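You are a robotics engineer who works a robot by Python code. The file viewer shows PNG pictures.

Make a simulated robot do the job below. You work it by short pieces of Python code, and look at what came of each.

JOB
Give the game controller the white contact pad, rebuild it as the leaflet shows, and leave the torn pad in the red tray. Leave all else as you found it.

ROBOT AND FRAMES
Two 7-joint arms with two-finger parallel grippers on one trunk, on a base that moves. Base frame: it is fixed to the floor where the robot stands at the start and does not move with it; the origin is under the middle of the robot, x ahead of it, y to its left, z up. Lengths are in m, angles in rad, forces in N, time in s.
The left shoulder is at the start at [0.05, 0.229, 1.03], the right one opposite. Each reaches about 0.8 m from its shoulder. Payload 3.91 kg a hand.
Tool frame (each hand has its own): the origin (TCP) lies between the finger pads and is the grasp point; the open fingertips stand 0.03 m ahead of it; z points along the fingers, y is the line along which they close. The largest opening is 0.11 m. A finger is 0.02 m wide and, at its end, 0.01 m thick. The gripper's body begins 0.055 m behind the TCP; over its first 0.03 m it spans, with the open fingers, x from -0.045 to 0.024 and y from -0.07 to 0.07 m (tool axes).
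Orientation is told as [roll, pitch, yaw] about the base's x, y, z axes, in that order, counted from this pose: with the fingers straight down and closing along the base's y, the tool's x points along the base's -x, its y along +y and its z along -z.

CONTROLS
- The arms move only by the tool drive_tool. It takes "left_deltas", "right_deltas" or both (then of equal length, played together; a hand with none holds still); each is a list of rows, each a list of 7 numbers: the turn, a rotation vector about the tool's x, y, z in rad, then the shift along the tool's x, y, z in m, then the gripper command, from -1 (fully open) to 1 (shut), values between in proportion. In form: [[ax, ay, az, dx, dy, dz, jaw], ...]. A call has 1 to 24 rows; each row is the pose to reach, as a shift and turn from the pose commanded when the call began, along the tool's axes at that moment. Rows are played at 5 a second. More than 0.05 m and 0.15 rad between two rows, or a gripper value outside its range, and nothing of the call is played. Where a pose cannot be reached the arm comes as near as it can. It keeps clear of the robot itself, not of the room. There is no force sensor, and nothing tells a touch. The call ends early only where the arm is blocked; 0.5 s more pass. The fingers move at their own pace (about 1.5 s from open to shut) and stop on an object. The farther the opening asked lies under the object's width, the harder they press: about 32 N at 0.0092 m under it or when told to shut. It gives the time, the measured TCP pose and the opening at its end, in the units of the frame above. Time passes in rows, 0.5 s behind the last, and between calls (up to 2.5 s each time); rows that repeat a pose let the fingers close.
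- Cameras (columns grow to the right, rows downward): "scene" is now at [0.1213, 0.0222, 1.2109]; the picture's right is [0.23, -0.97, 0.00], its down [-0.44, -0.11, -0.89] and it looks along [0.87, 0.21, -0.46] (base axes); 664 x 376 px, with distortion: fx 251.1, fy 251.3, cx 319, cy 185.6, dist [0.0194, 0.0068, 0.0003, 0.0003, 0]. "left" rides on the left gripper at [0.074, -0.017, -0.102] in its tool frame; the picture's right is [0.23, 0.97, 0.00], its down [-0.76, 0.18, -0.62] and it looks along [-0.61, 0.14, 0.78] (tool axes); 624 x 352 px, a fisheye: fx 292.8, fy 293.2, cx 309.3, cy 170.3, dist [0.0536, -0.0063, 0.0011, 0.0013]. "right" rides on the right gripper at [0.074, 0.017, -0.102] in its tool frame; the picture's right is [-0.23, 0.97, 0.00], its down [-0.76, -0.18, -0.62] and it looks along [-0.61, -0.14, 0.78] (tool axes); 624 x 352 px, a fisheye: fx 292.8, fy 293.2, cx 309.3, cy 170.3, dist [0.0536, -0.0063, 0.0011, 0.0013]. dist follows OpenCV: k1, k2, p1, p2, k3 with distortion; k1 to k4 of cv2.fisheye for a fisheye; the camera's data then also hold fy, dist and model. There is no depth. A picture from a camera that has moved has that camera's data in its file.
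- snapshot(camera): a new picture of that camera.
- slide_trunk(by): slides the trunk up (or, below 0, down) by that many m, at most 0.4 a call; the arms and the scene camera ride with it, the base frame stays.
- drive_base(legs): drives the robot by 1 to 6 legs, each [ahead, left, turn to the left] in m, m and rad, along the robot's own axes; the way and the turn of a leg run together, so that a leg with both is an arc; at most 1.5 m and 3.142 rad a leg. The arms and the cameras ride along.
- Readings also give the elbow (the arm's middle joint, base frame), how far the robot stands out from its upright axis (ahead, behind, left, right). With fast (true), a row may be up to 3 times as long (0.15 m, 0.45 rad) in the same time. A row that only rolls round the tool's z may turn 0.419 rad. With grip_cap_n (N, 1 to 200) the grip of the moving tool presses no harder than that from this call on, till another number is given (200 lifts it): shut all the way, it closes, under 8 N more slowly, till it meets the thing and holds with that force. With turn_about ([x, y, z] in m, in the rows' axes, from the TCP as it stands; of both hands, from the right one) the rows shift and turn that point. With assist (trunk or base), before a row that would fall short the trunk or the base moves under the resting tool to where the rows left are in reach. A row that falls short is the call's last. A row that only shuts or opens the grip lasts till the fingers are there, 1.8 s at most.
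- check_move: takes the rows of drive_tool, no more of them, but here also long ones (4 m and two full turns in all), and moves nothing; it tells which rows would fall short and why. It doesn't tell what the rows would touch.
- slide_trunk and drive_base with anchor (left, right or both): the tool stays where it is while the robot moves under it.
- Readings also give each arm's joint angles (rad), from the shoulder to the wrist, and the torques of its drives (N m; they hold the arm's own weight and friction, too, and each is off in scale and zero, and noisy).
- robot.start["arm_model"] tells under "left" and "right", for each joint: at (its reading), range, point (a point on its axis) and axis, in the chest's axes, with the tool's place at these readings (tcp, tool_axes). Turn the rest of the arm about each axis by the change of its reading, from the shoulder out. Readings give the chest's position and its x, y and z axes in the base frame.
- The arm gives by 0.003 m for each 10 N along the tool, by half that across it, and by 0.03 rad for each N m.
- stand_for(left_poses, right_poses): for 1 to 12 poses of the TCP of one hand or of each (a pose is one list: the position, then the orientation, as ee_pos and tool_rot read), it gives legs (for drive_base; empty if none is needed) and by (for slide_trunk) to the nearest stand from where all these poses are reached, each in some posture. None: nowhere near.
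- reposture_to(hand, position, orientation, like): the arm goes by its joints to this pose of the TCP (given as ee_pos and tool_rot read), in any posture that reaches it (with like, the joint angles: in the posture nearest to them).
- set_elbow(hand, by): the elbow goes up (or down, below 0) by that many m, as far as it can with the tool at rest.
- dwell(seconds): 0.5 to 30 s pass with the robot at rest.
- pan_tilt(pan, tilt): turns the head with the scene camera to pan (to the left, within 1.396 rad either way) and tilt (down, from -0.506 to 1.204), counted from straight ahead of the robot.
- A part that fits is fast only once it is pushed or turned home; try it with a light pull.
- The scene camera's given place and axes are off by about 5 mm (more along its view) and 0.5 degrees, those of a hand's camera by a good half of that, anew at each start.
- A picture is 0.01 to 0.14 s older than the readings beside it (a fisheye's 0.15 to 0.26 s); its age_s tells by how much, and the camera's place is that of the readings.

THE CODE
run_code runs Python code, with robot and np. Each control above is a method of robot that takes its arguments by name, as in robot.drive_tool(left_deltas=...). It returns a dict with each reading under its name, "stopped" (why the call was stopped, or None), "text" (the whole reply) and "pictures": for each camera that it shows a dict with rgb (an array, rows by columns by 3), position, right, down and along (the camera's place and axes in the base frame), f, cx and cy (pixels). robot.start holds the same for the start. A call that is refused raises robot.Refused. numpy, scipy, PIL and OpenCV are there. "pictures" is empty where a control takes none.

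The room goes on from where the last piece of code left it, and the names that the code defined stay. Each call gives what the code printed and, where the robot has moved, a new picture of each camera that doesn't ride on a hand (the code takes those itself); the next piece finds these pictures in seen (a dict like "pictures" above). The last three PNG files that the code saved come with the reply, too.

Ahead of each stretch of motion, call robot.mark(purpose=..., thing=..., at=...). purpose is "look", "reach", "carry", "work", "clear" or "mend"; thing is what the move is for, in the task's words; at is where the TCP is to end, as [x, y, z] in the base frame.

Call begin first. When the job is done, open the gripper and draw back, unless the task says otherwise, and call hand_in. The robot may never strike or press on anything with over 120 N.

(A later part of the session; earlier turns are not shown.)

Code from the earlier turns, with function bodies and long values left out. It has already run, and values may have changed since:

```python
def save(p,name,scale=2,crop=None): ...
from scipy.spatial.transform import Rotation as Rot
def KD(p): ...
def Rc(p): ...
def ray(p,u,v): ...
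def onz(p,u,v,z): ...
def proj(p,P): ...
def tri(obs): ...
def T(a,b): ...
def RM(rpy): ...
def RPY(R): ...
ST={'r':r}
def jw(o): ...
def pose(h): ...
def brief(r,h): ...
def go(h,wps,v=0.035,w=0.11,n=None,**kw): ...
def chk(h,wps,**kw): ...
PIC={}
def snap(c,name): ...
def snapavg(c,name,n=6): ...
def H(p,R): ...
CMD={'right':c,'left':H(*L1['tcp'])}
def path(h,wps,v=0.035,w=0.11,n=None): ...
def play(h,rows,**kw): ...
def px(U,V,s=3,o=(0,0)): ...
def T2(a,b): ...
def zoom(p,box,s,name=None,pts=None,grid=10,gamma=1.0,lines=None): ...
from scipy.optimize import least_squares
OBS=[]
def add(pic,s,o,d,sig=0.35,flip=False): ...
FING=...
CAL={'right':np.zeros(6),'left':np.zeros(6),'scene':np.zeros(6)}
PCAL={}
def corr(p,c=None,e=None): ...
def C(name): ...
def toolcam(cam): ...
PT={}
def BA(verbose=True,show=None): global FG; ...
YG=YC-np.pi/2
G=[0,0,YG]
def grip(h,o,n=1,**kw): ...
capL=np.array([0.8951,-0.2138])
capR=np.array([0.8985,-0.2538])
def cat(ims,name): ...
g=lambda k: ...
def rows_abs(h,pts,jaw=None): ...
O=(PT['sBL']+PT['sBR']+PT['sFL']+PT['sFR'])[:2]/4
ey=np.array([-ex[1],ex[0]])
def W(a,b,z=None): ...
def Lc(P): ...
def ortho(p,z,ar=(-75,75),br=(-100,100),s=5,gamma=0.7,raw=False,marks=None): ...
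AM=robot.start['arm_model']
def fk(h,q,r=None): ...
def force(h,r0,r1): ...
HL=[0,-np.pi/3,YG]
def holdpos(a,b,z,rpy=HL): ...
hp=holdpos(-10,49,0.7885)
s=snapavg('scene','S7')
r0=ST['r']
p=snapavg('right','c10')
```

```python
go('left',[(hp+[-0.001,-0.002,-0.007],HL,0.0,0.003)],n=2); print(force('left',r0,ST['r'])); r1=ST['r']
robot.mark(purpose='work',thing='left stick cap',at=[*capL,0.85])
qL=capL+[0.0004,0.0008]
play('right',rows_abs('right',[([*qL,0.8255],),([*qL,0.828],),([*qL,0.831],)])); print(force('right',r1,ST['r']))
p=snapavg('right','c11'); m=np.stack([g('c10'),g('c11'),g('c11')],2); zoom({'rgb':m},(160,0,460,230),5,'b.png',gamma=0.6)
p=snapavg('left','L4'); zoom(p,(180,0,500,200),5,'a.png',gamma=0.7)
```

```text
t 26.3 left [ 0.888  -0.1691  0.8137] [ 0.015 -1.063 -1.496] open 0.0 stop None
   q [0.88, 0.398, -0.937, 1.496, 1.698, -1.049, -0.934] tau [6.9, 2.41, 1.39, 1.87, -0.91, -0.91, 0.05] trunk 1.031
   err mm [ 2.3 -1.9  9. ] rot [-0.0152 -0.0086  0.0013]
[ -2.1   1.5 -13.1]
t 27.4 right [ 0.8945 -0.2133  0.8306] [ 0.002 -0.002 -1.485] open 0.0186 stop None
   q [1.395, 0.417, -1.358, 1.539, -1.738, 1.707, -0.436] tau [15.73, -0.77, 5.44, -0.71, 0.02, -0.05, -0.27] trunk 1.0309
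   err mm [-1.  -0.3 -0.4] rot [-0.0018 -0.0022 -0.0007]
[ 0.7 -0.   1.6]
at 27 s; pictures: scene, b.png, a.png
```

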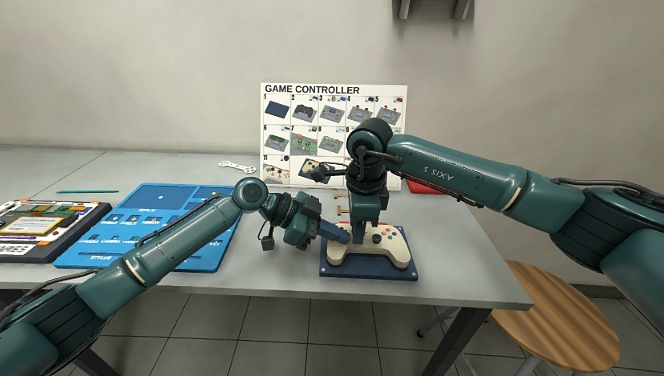

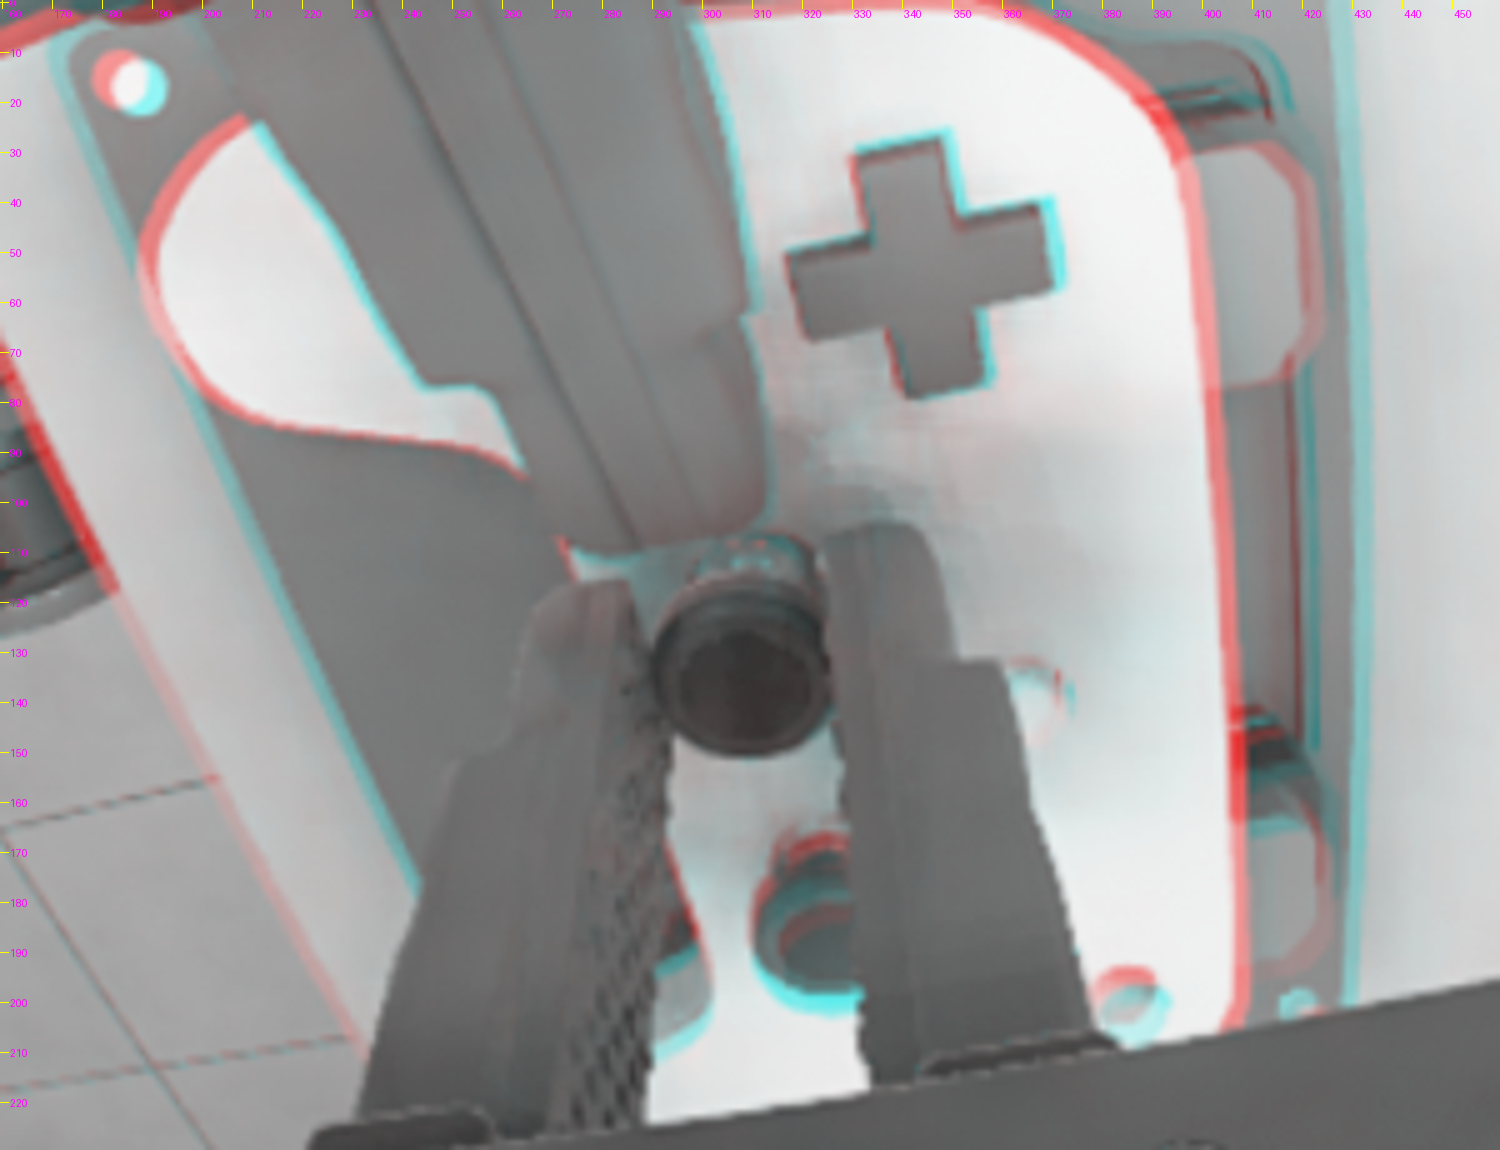

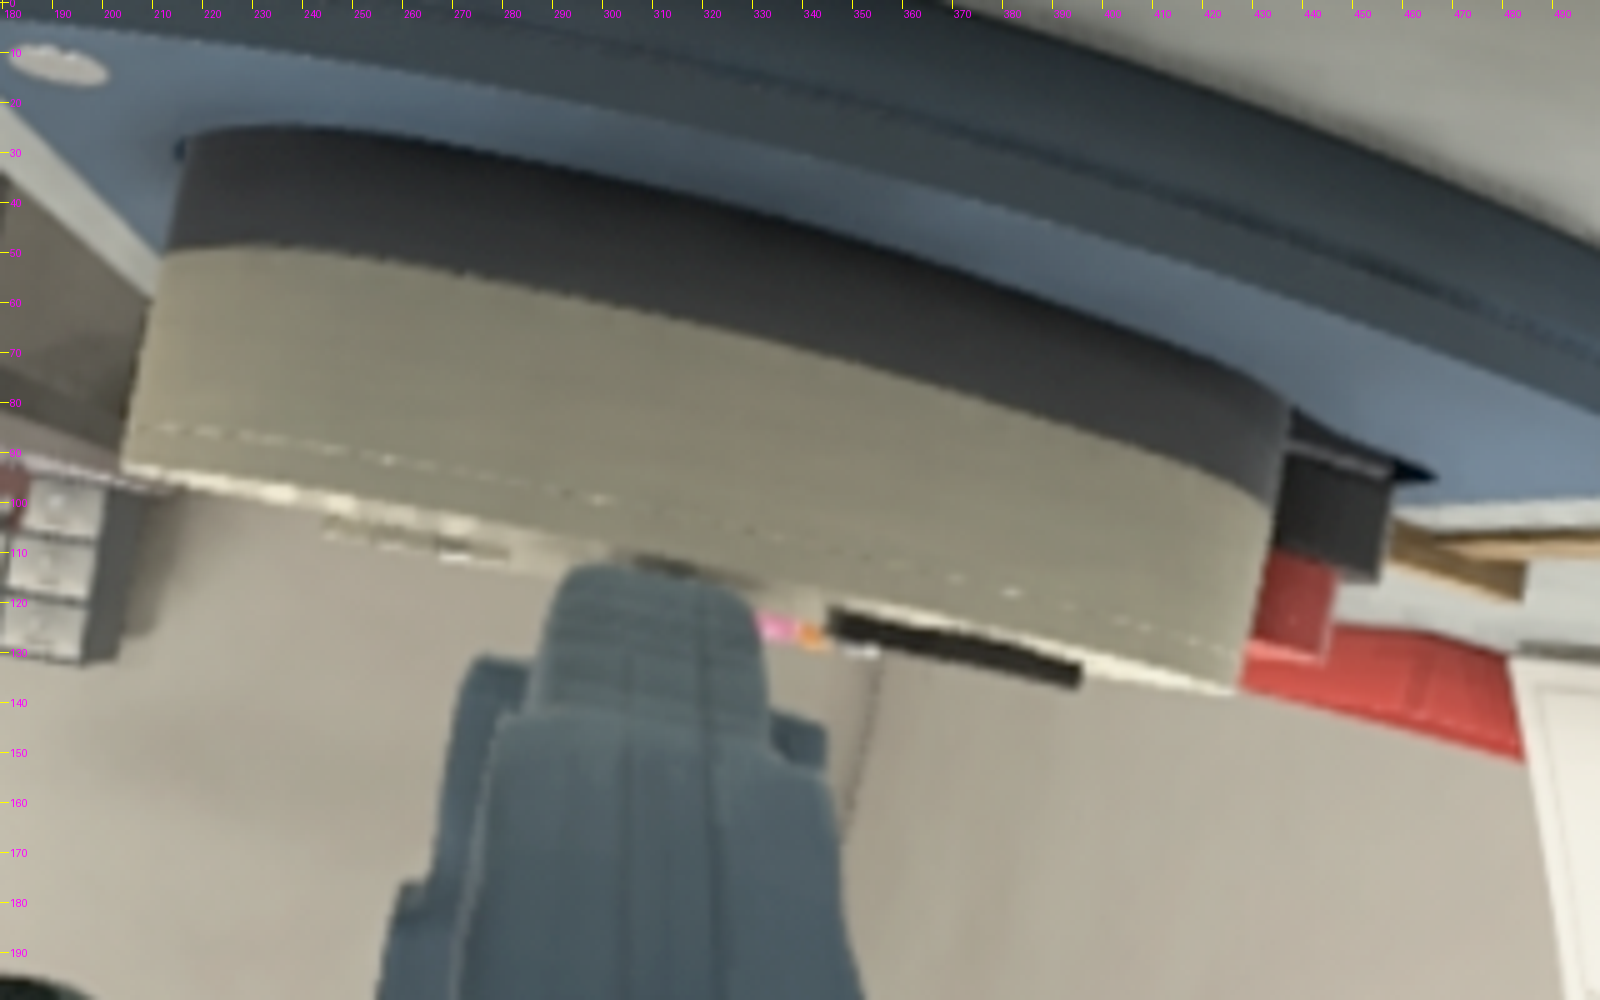

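```python
robot.mark(purpose='carry',thing='left stick cap',at=W(-55,-135,0.795).tolist())
go('right',[([*qL,0.842],G,None,0.007),([*qL,0.858],G,None,0.015)])
p=snapavg('right','c12'); zoom(p,(230,30,410,200),8,'b.png',gamma=0.55)
go('right',[(W(-40,-100,0.855),G,None),(W(-55,-135,0.835),G,None,0.025)])
p=snapavg('right','c13'); zoom(p,(230,30,410,200),8,'c.png',gamma=0.55)
p=snapavg('left','L5'); zoom(p,(180,50,400,200),7,'a.png',gamma=0.6)
s=snapavg('scene','S8')
```

```text
t 28.5 right [ 0.8934 -0.2132  0.8582] [ 0.002 -0.002 -1.487] open 0.0186 stop None
   q [1.436, 0.417, -1.332, 1.539, -1.702, 1.751, -0.433] tau [15.59, -0.11, 4.98, -1.2, 0.09, -0.13, -0.36] trunk 1.0309
   err mm [-2.1 -0.2  0.2] rot [-0.0018 -0.0022 -0.0027]
t 30.4 right [ 0.8588 -0.3719  0.8356] [ 0.002 -0.002 -1.485] open 0.0186 stop None
   q [1.328, 0.93, -1.29, 1.904, -1.681, 1.7, -0.585] tau [12.47, 1.09, 5.37, -0.51, 0.07, -0.04, -0.24] trunk 1.0309
   err mm [-0.7  0.6  0.6] rot [-0.0018 -0.0022 -0.0007]
at 30 s; pictures: scene, b.png, c.png, a.png
```

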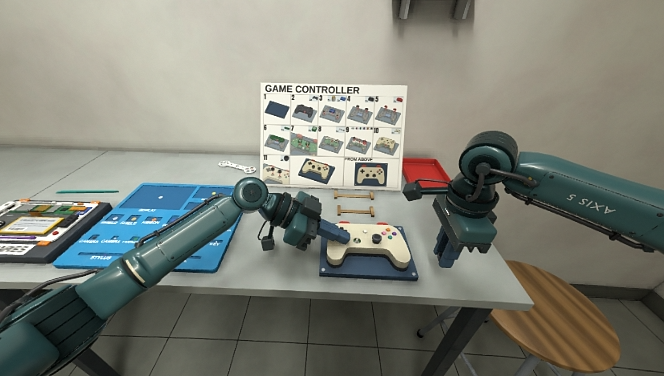

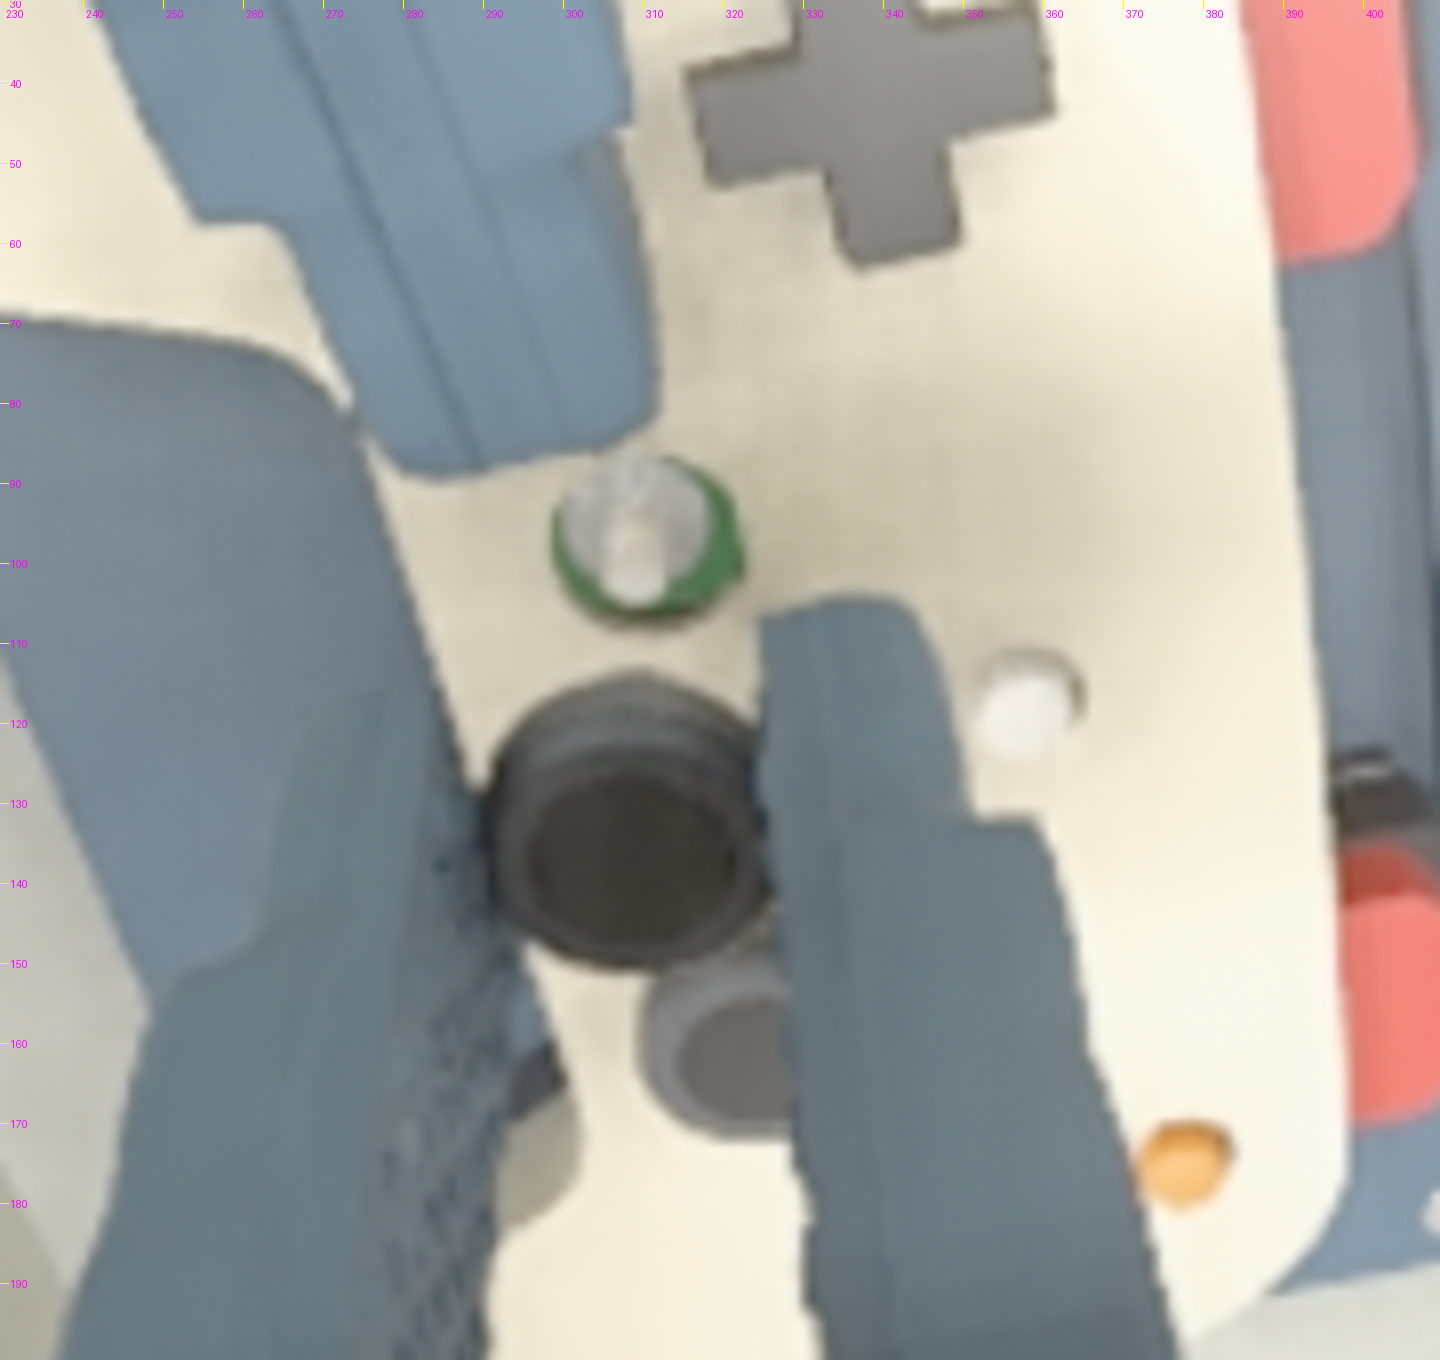

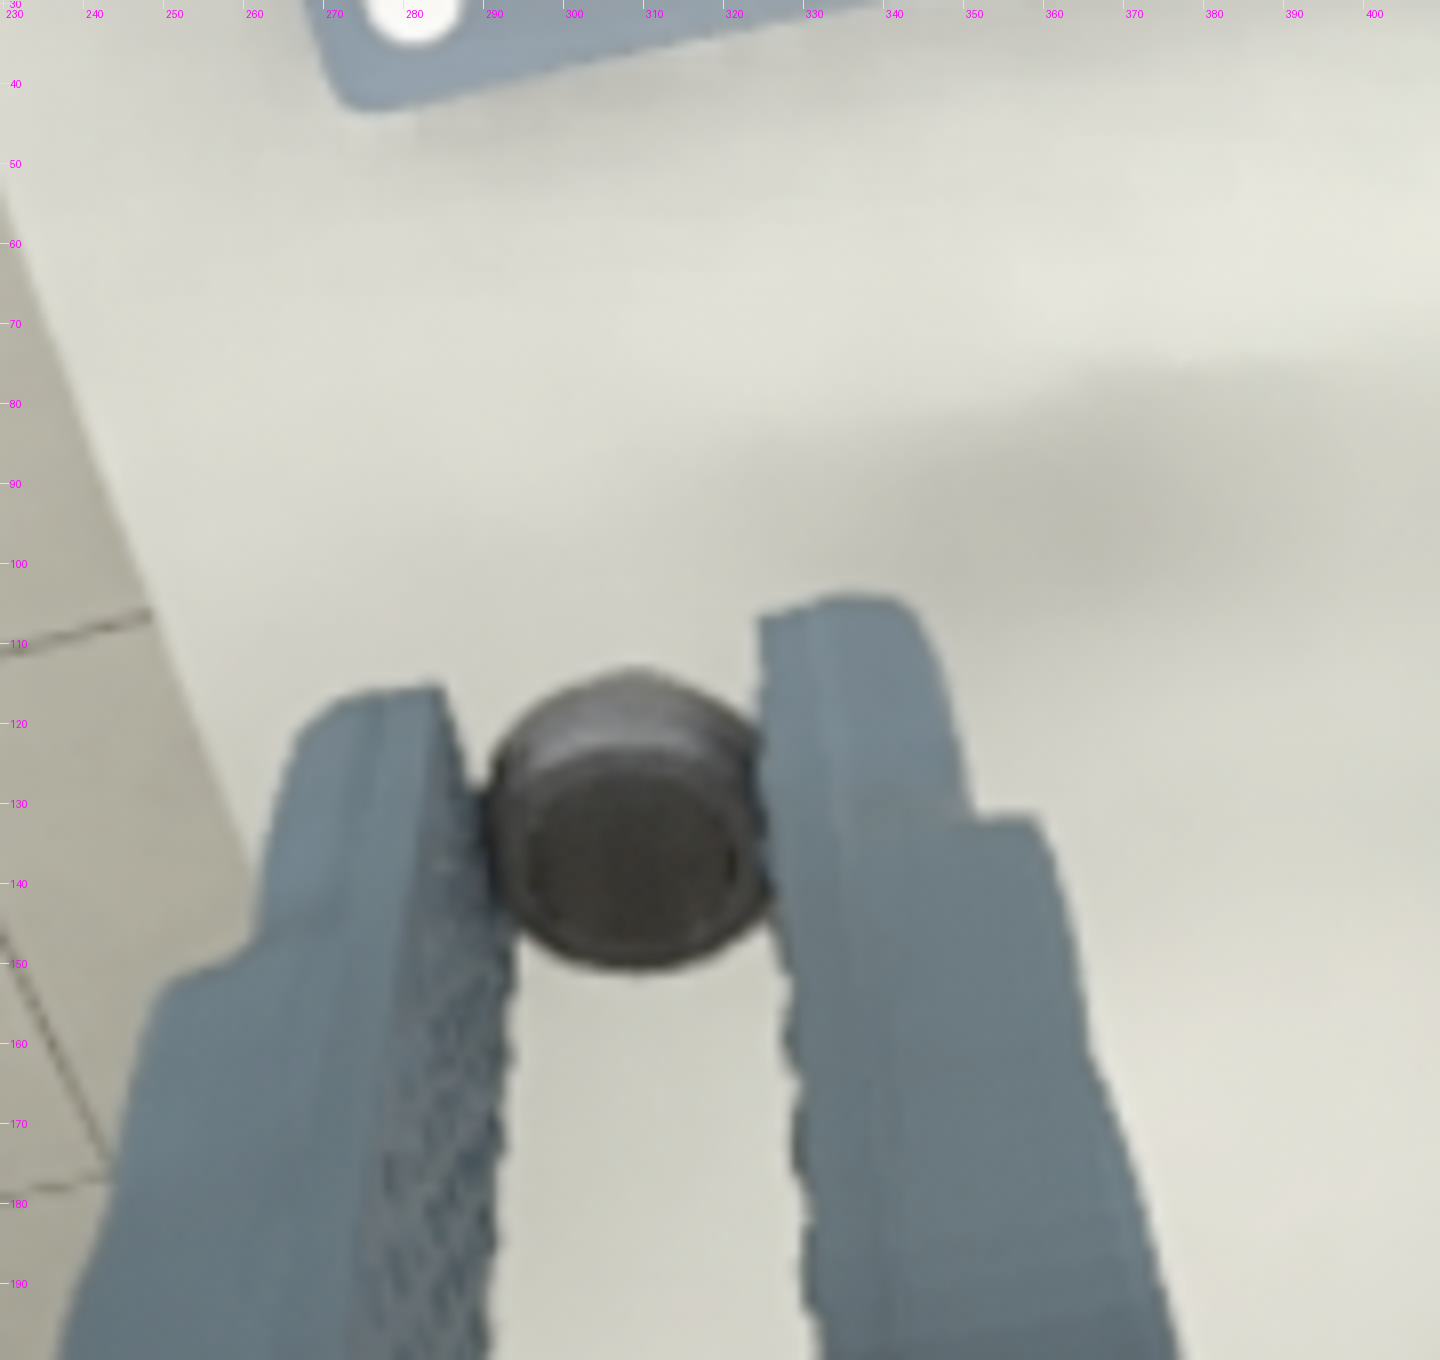

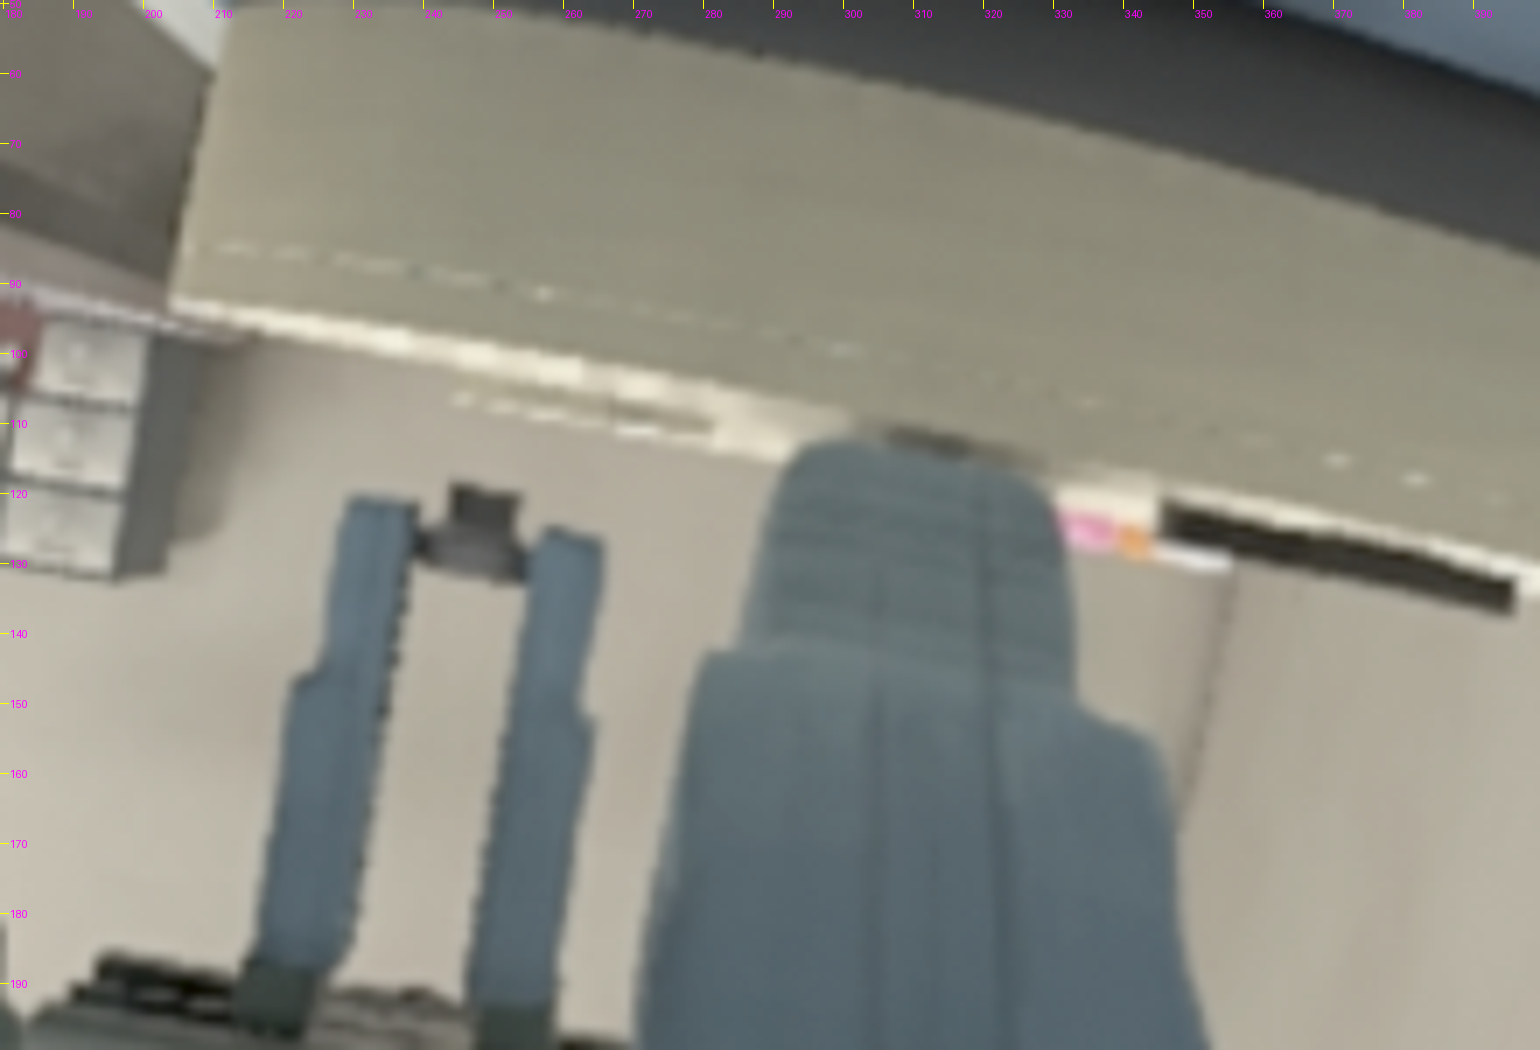

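```python
for k,p in PIC.items(): p['cam']='scene' if k[0]=='S' else ('left' if k[0]=='L' else 'right')
_snapavg=snapavg
def snapavg(c,name,n=6):
    p=_snapavg(c,name,n); p['cam']=c
    if c!='scene': p['cmd']=CMD[c].copy(); p['q']=ST['r'][c+'_joint angles']
    return p
zoom(PIC['L2'],(380,40,600,160),8,'a.png',gamma=0.55)
zoom(PIC['L2'],(170,0,330,130),8,'b.png',gamma=0.55)
save(PIC['c13'],'c.png',3)
```

```text
at 30 s; pictures: a.png, b.png, c.png
```

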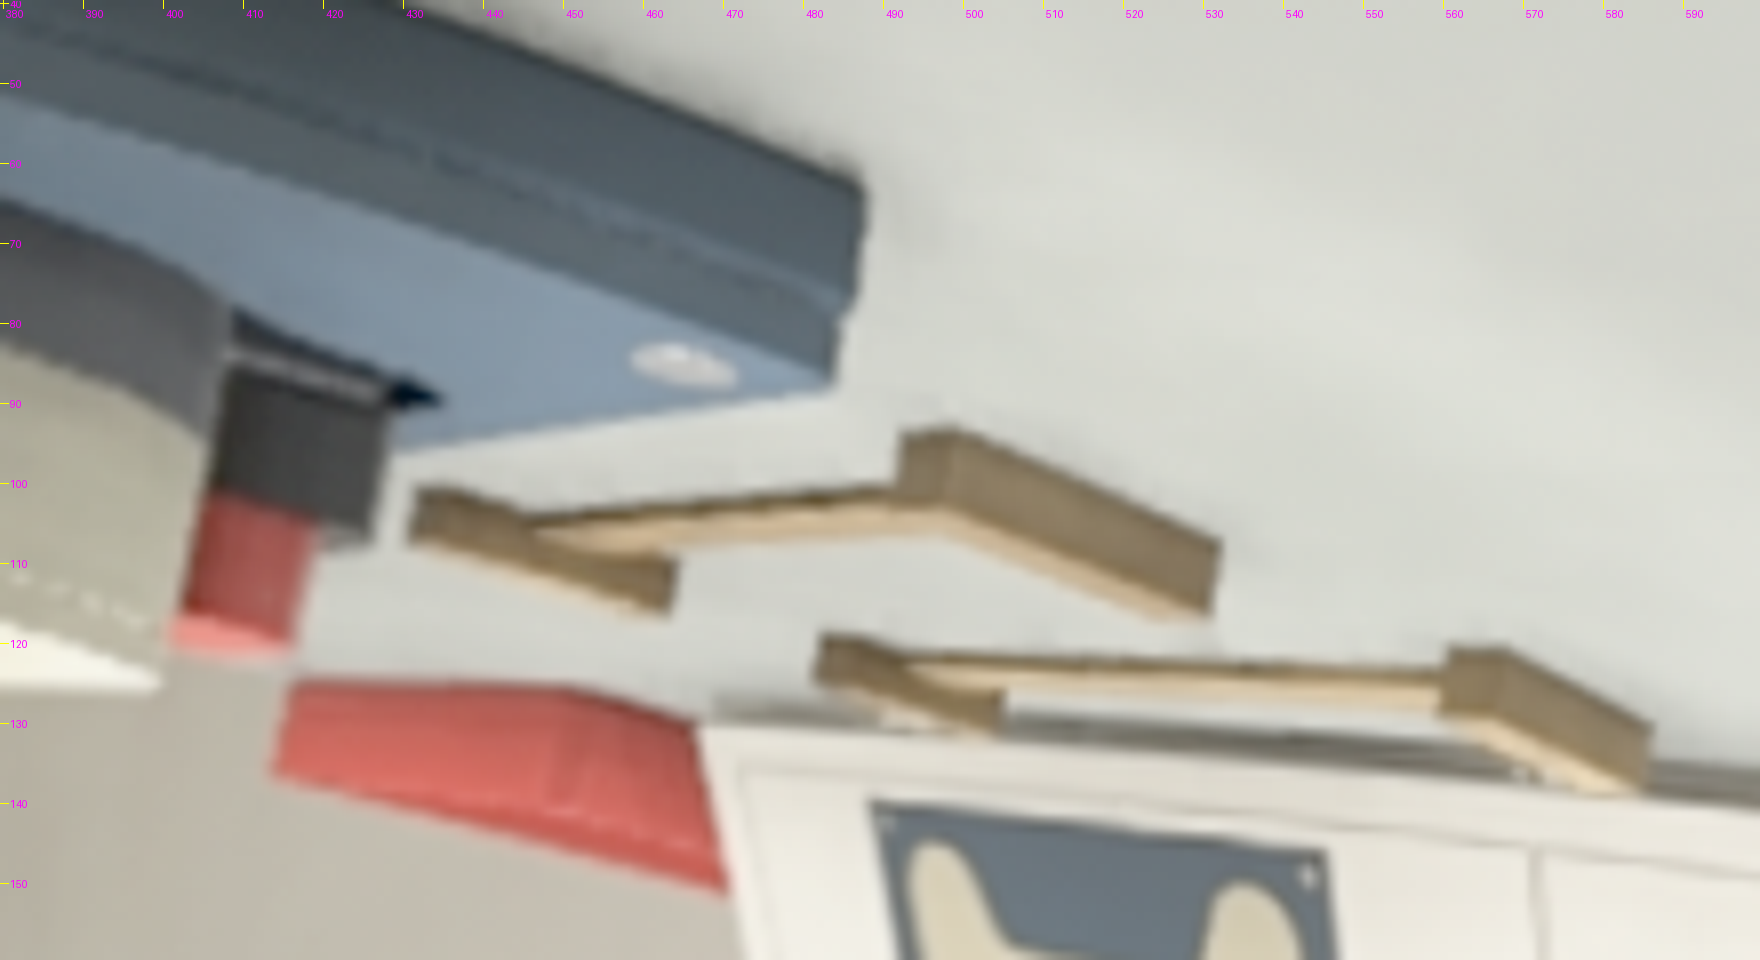

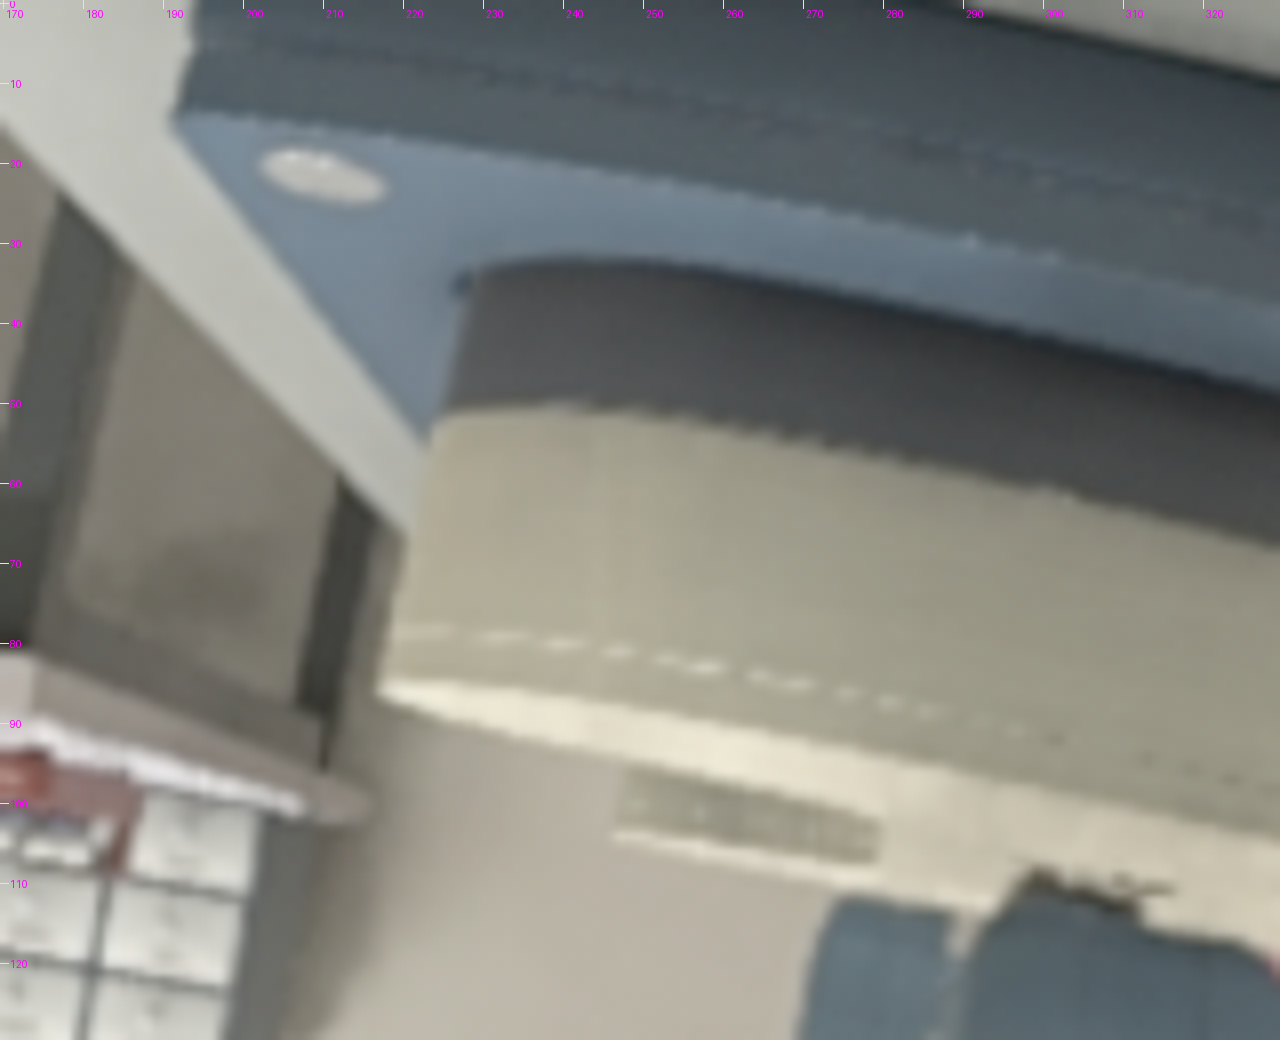

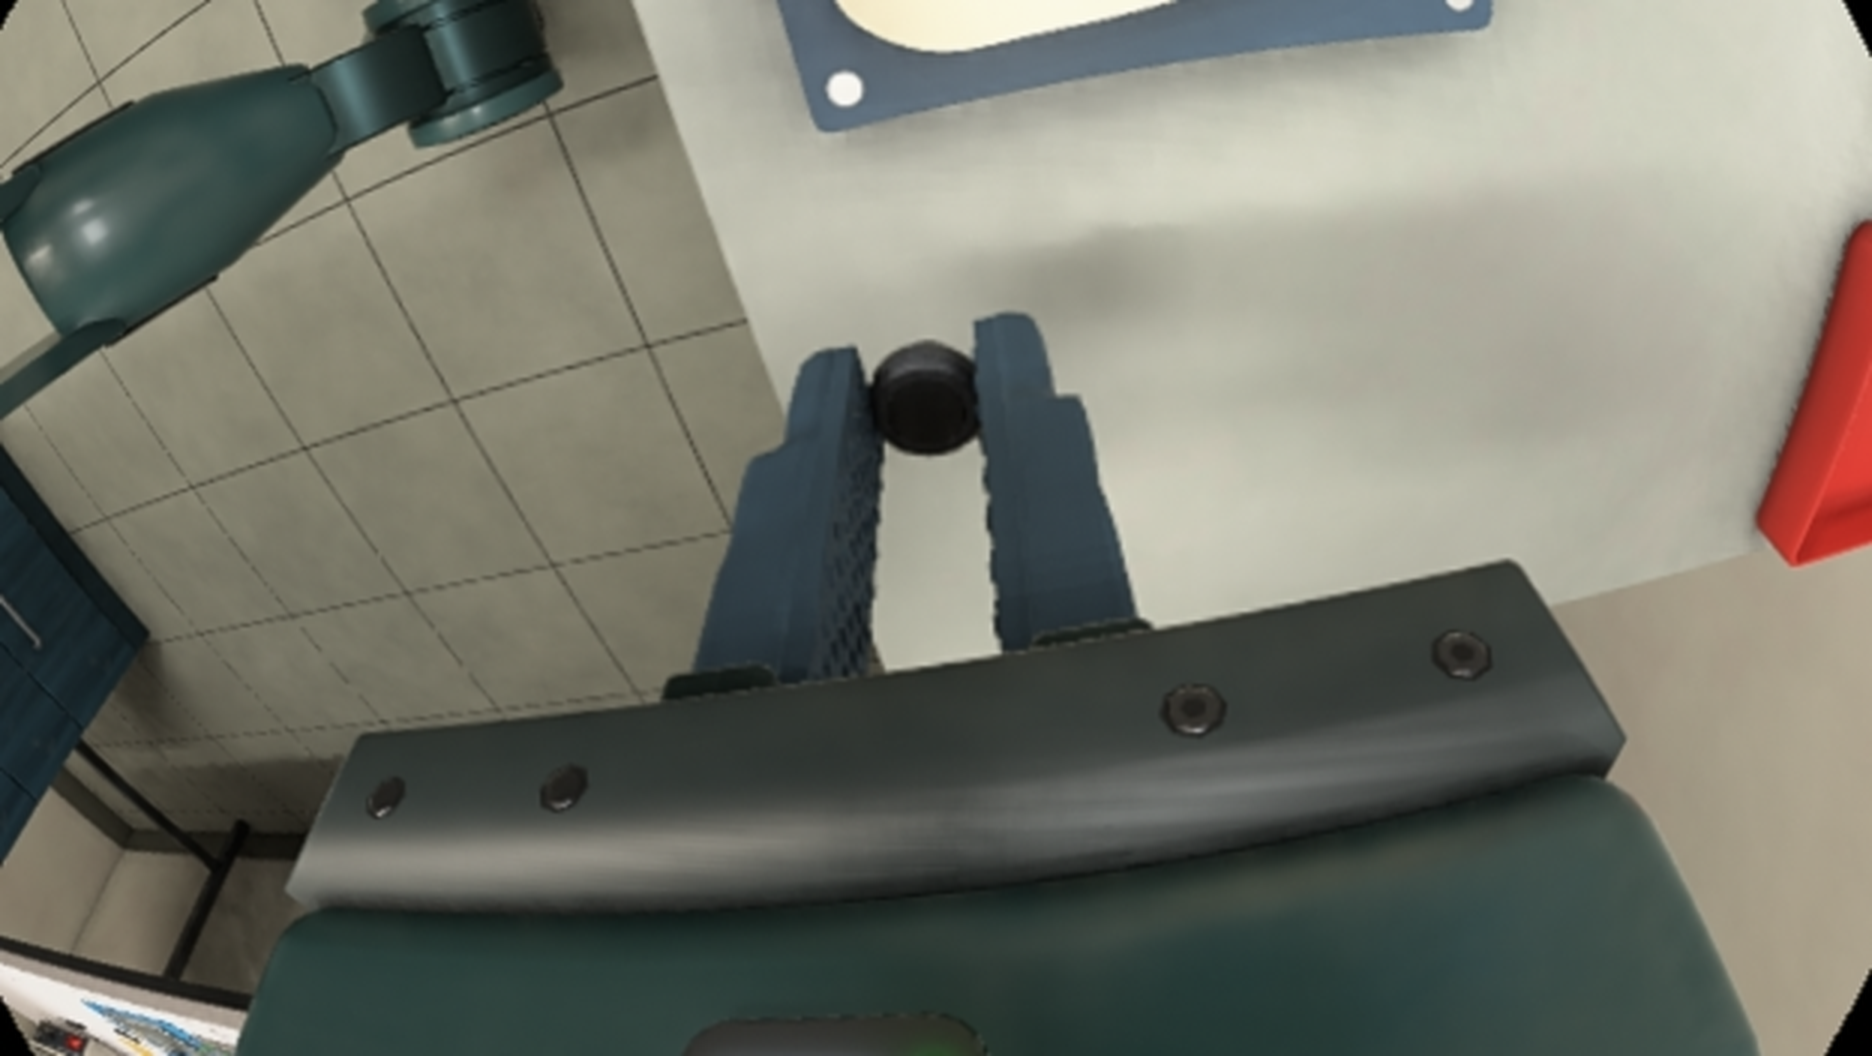

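```python
add('L2',8,(380,40),dict(sBL=(684,364),lBL=(1308,876),lBR=(887,822)),0.6)
add('L2',8,(170,0),dict(sFL=(323,177)),0.5)
add('c13',3,(0,0),dict(sFR=(845,89)),0.4)
add('c3',5,(230,40),dict(capL=(409,482),dpad=(579,86)),0.5)
add('c10',5,(160,0),dict(sFL=(120,78)),0.4)
add('L1',2.5,(0,0),dict(sFL=(44,61),sBL=(90,298)),0.7)
FING+= [('right',1,1,0.0186,*px(760,615,8,(230,30))),('right',1,-1,0.0186,*px(441,682,8,(230,30))),('left',1,-1,0.11,*px(499,237,2.5)),('left',1,1,0.11,*px(1040,348,2.5)),('left',-1,1,0.11,*px(1004,415,2.5))]
import inspect
def BA(verbose=True,show=None,ps=0.0005):
    names=sorted({o[1] for o in OBS if sum(q[1]==o[1] for q in OBS)>1}); pics=sorted({o[0] for o in OBS}); cams=['right','left','scene']
    TC={c:toolcam(c) for c in cams[:2]}
    X0=[PT[n] if n in PT else tri([(C(o[0]),o[2],o[3]) for o in OBS if o[1]==n])[0] for n in names]
    x0=np.concatenate([np.concatenate([CAL[c] for c in cams]),[0.01,0,0.03],np.zeros(6*len(pics)),np.ravel(X0)])
    by={k:[o for o in OBS if o[0]==k and o[1] in names] for k in pics}
    def f(x,det=False):
        cal={c:x[6*i:6*i+6] for i,c in enumerate(cams)}; fg=x[18:21]; E=x[21:21+6*len(pics)].reshape(-1,6); X=dict(zip(names,x[21+6*len(pics):].reshape(-1,3)))
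        res=[cal['right']/np.r_[[.003]*3,[.005]*3],cal['left']/np.r_[[.003]*3,[.005]*3],cal['scene']/np.r_[[.005]*3,[.009]*3],(fg-[.01,0,.03])/[.0015,.001,.001],(E/np.r_[[ps]*3,[.0012]*3]).ravel()]
        for i,k in enumerate(pics):
            if not by[k]: continue
            q=corr(PIC[k],cal[PIC[k]['cam']],E[i]); d=proj(q,[X[o[1]] for o in by[k]])-np.array([o[2:4] for o in by[k]])
            res.append((d/np.array([o[4] for o in by[k]])[:,None]).ravel())
            if det:
                for o,dd in zip(by[k],d):
                    if np.abs(dd).max()>2*o[4]: print('  big',k,o[1],dd.round(1))
        for c,sx,sy,op,u,v in FING:
            d=proj(corr(TC[c],cal[c]),[sx*fg[0],sy*(op/2+fg[1]),fg[2]])[0]-[u,v]; res.append(d/0.7)
            if det and np.abs(d).max()>1: print('  fing',c,sx,sy,op,d.round(1))
        return np.concatenate(res)
    s=least_squares(f,x0,x_scale=0.001,loss='soft_l1',f_scale=2.0); x=s.x; sd=np.sqrt(np.diag(np.linalg.inv(s.jac.T@s.jac)))
    for i,c in enumerate(cams): CAL[c]=x[6*i:6*i+6]
    for i,k in enumerate(pics): PCAL[k]=x[21+6*i:27+6*i]
    o=21+6*len(pics)
    for i,n in enumerate(names): PT[n]=x[o+3*i:o+3*i+3]
    global FG; FG=x[18:21]
    if verbose:
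        f(x,True); print('cost',s.cost,'n',len(s.fun)-len(x),'fing',FG.round(4))
        for i,c in enumerate(cams): print(c,(CAL[c]*1000).round(1),(sd[6*i:6*i+6]*1000).round(1))
        for i,n in enumerate(names):
            if show is None or n in show: print(n,PT[n].round(4),Lc(PT[n]).round(1),(sd[o+3*i:o+3*i+3]*1000).round(1))
BA()
def onb(p,u,v,b):
    d=ray(p,u,v); o=np.array(p['position']); t=(b/1000-(o[:2]-O)@ey)/(d[:2]@ey); X=o+t*d; return np.r_[Lc(X),X[2]*1000].round(1)
q=C('L2')
print('base bot',onb(q,*px(640,92,8,(380,40)),97.5),onb(q,*px(1200,64,8,(170,0)),97.5),'top',onb(q,*px(640,312,8,(380,40)),96.5),onb(q,*px(1200,290,8,(170,0)),96.5))
print('shell split',onb(q,*px(800,438,8,(170,0)),84),'top',onb(q,*px(800,729,8,(170,0)),84))
print('bumper top',onb(q,*px(240,625,8,(380,40)),57),'bot',onb(q,*px(260,503,8,(380,40)),57),'trigger corner',onb(q,*px(372,540,8,(380,40)),57))
print('rest1',onb(q,*px(950,427,8,(380,40)),58),onb(q,*px(945,508,8,(380,40)),58))
```

```text
fing left 1 1 0.11 [-0.3 -1.1]
cost 27.556980658102717 n 99 fing [0.0097 0.0012 0.0285]
right [ 0.5  0.7 -1.9  1.2 -2.8 -2.7] [0.4 0.6 0.7 2.5 2.4 1.5]
left [-0.  -3.1  2.7 -1.2  1.8  3.5] [0.5 0.8 0.6 3.6 2.5 2.1]
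scene [  1.   -2.6   3.3  -4.8   1.5 -10.2] [2.5 2.7 2.2 4.5 4.2 4.6]
capL [ 0.8953 -0.2143  0.8042] [-5.6 19.5] [0.3 0.4 1. ]
capR [ 0.8988 -0.2542  0.8043] [ -5.6 -20.6] [0.3 0.4 1. ]
dpad [ 0.9165 -0.1801  0.7911] [18.5 51.7] [0.3 0.4 1.1]
home [ 0.9236 -0.2317  0.7928] [21.  -0.3] [0.6 0.4 1.3]
lBL [ 1.1396 -0.2098  0.7677] [238.1   2.9] [1.4 0.7 1.2]
lBR [ 1.1467 -0.2963  0.7679] [237.7 -83.9] [1.6 1.  1.4]
lTR [ 1.1763 -0.2938  0.8209] [267.5 -84. ] [11.9  6.3  6.1]
orange [ 0.9367 -0.2828  0.7914] [ 29.7 -52.3] [0.6 0.5 1.3]
pink [ 0.9243 -0.2726  0.7916] [ 18.2 -41.1] [0.5 0.5 1.3]
purple [ 0.9264 -0.2951  0.7915] [ 18.3 -63.7] [0.5 0.5 1.3]
r1L [ 1.0266 -0.1689  0.7585] [129.1  53.3] [6.6 0.9 6.9]
r1R [ 1.0378 -0.256   0.755 ] [132.8 -34.4] [0.8 0.6 1.4]
r2L [ 1.0979 -0.1543  0.7552] [201.3  61.8] [2.5 1.3 3. ]
r2R [ 1.1056 -0.2581  0.7566] [200.1 -42.3] [1.3 0.7 1.7]
sBL [ 0.9572 -0.1385  0.7635] [62.6 89.7] [0.6 0.6 0.9]
sBR [ 0.9734 -0.3181  0.763 ] [ 63.2 -90.7] [0.5 0.7 1.2]
sFL [ 0.8321 -0.1494  0.7636] [-63.   89.6] [0.4 0.4 0.9]
sFR [ 0.8485 -0.3303  0.7619] [-62.3 -92. ] [0.5 0.6 1.4]
teal [ 0.914  -0.2847  0.792 ] [  6.9 -52.3] [0.4 0.5 1. ]
base bot [ 51.   97.5 750.6] [-17.4  97.5 751. ] top [ 53.9  96.5 763.4] [-14.9  96.5 763. ]
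shell split [-34.2  84.  772.4] top [-30.9  84.  788.7]
bumper top [ 50.2  57.  783.3] bot [ 49.9  57.  774.1] trigger corner [ 59.7  57.  774.4]
rest1 [113.   58.  750.3] [113.8  58.  757.1]
at 30 s; pictures: none, as the robot has not moved
```

```python
r1=ST['r']
P_capL=W(-55,-135)
go('right',[([*P_capL,0.791],G,None,0.02),([*P_capL,0.7828],G,None,0.004)]); print(force('right',r1,ST['r']))
p=snapavg('right','c14'); a=zoom(p,(250,70,380,180),7,gamma=0.55)
robot.mark(purpose='clear',thing='left stick cap',at=[*P_capL,0.83])
grip('right',0.032)
p=snapavg('right','c15'); b=zoom(p,(250,70,380,180),7,gamma=0.55); cat([a,b],'a.png')
```

```text
t 31.8 right [ 0.8589 -0.3719  0.7841] [ 0.    -0.002 -1.485] open 0.0186 stop None
   q [1.237, 0.927, -1.335, 1.883, -1.77, 1.6, -0.6] tau [12.26, 0.98, 4.92, -0.91, -0.07, -0.19, -0.3] trunk 1.031
   err mm [-0.6  0.6  1.3] rot [-0.002  -0.0002 -0.0007]
[ 1.1  0.3 -1.9]
t 32.4 right [ 0.8583 -0.3735  0.783 ] [ 0.    -0.002 -1.485] open 0.0317 stop None
   q [1.236, 0.929, -1.335, 1.883, -1.772, 1.599, -0.602] tau [12.85, 0.8, 4.91, -1.13, 0.07, -0.11, -0.32] trunk 1.0309
   err mm [-1.2 -1.   0.2] rot [-0.002  -0.0002 -0.0007]
at 32 s; pictures: scene, a.png
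```

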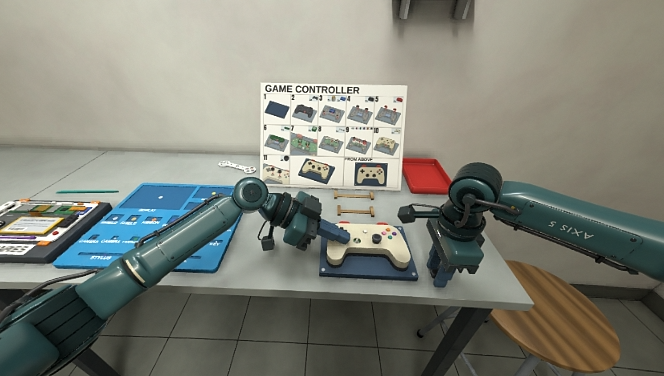

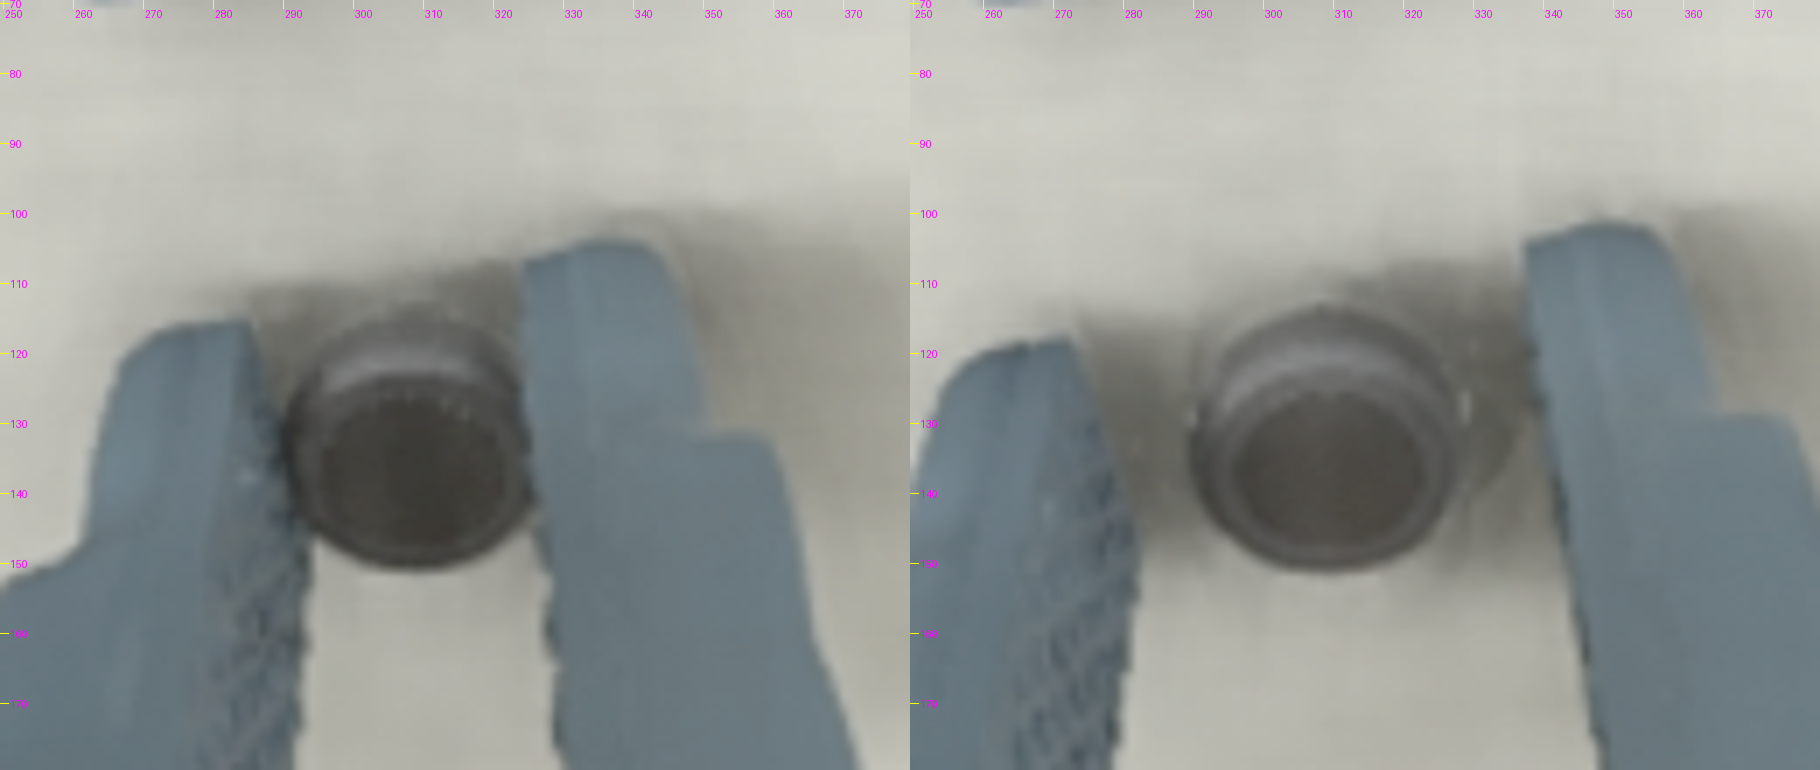

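```python
qR=capR+[0.0012,0.0004]
robot.mark(purpose='reach',thing='right stick cap',at=[*qR,0.8245])
go('right',[([*P_capL,0.805],G,None,0.015),(W(-45,-115,0.845),G,None),(W(-12,-35,0.85),G,None),([*qR,0.84],G,None,0.015),([*qR,0.8245],G,None,0.012)])
p=snapavg('right','c16'); zoom(p,(230,20,410,200),7,'a.png',gamma=0.6,pts=[px(409,482,5,(230,40)),(308,136.3)])
```

```text
t 34.6 right [ 0.8983 -0.2546  0.824 ] [ 0.002 -0.004 -1.485] open 0.0317 stop None
   q [1.358, 0.529, -1.332, 1.599, -1.752, 1.707, -0.496] tau [14.34, -0.67, 5.26, -0.64, -0.02, -0.15, -0.24] trunk 1.0309
   err mm [-1.4 -1.2 -0.5] rot [-0.0038 -0.0023 -0.0007]
at 35 s; pictures: scene, a.png
```

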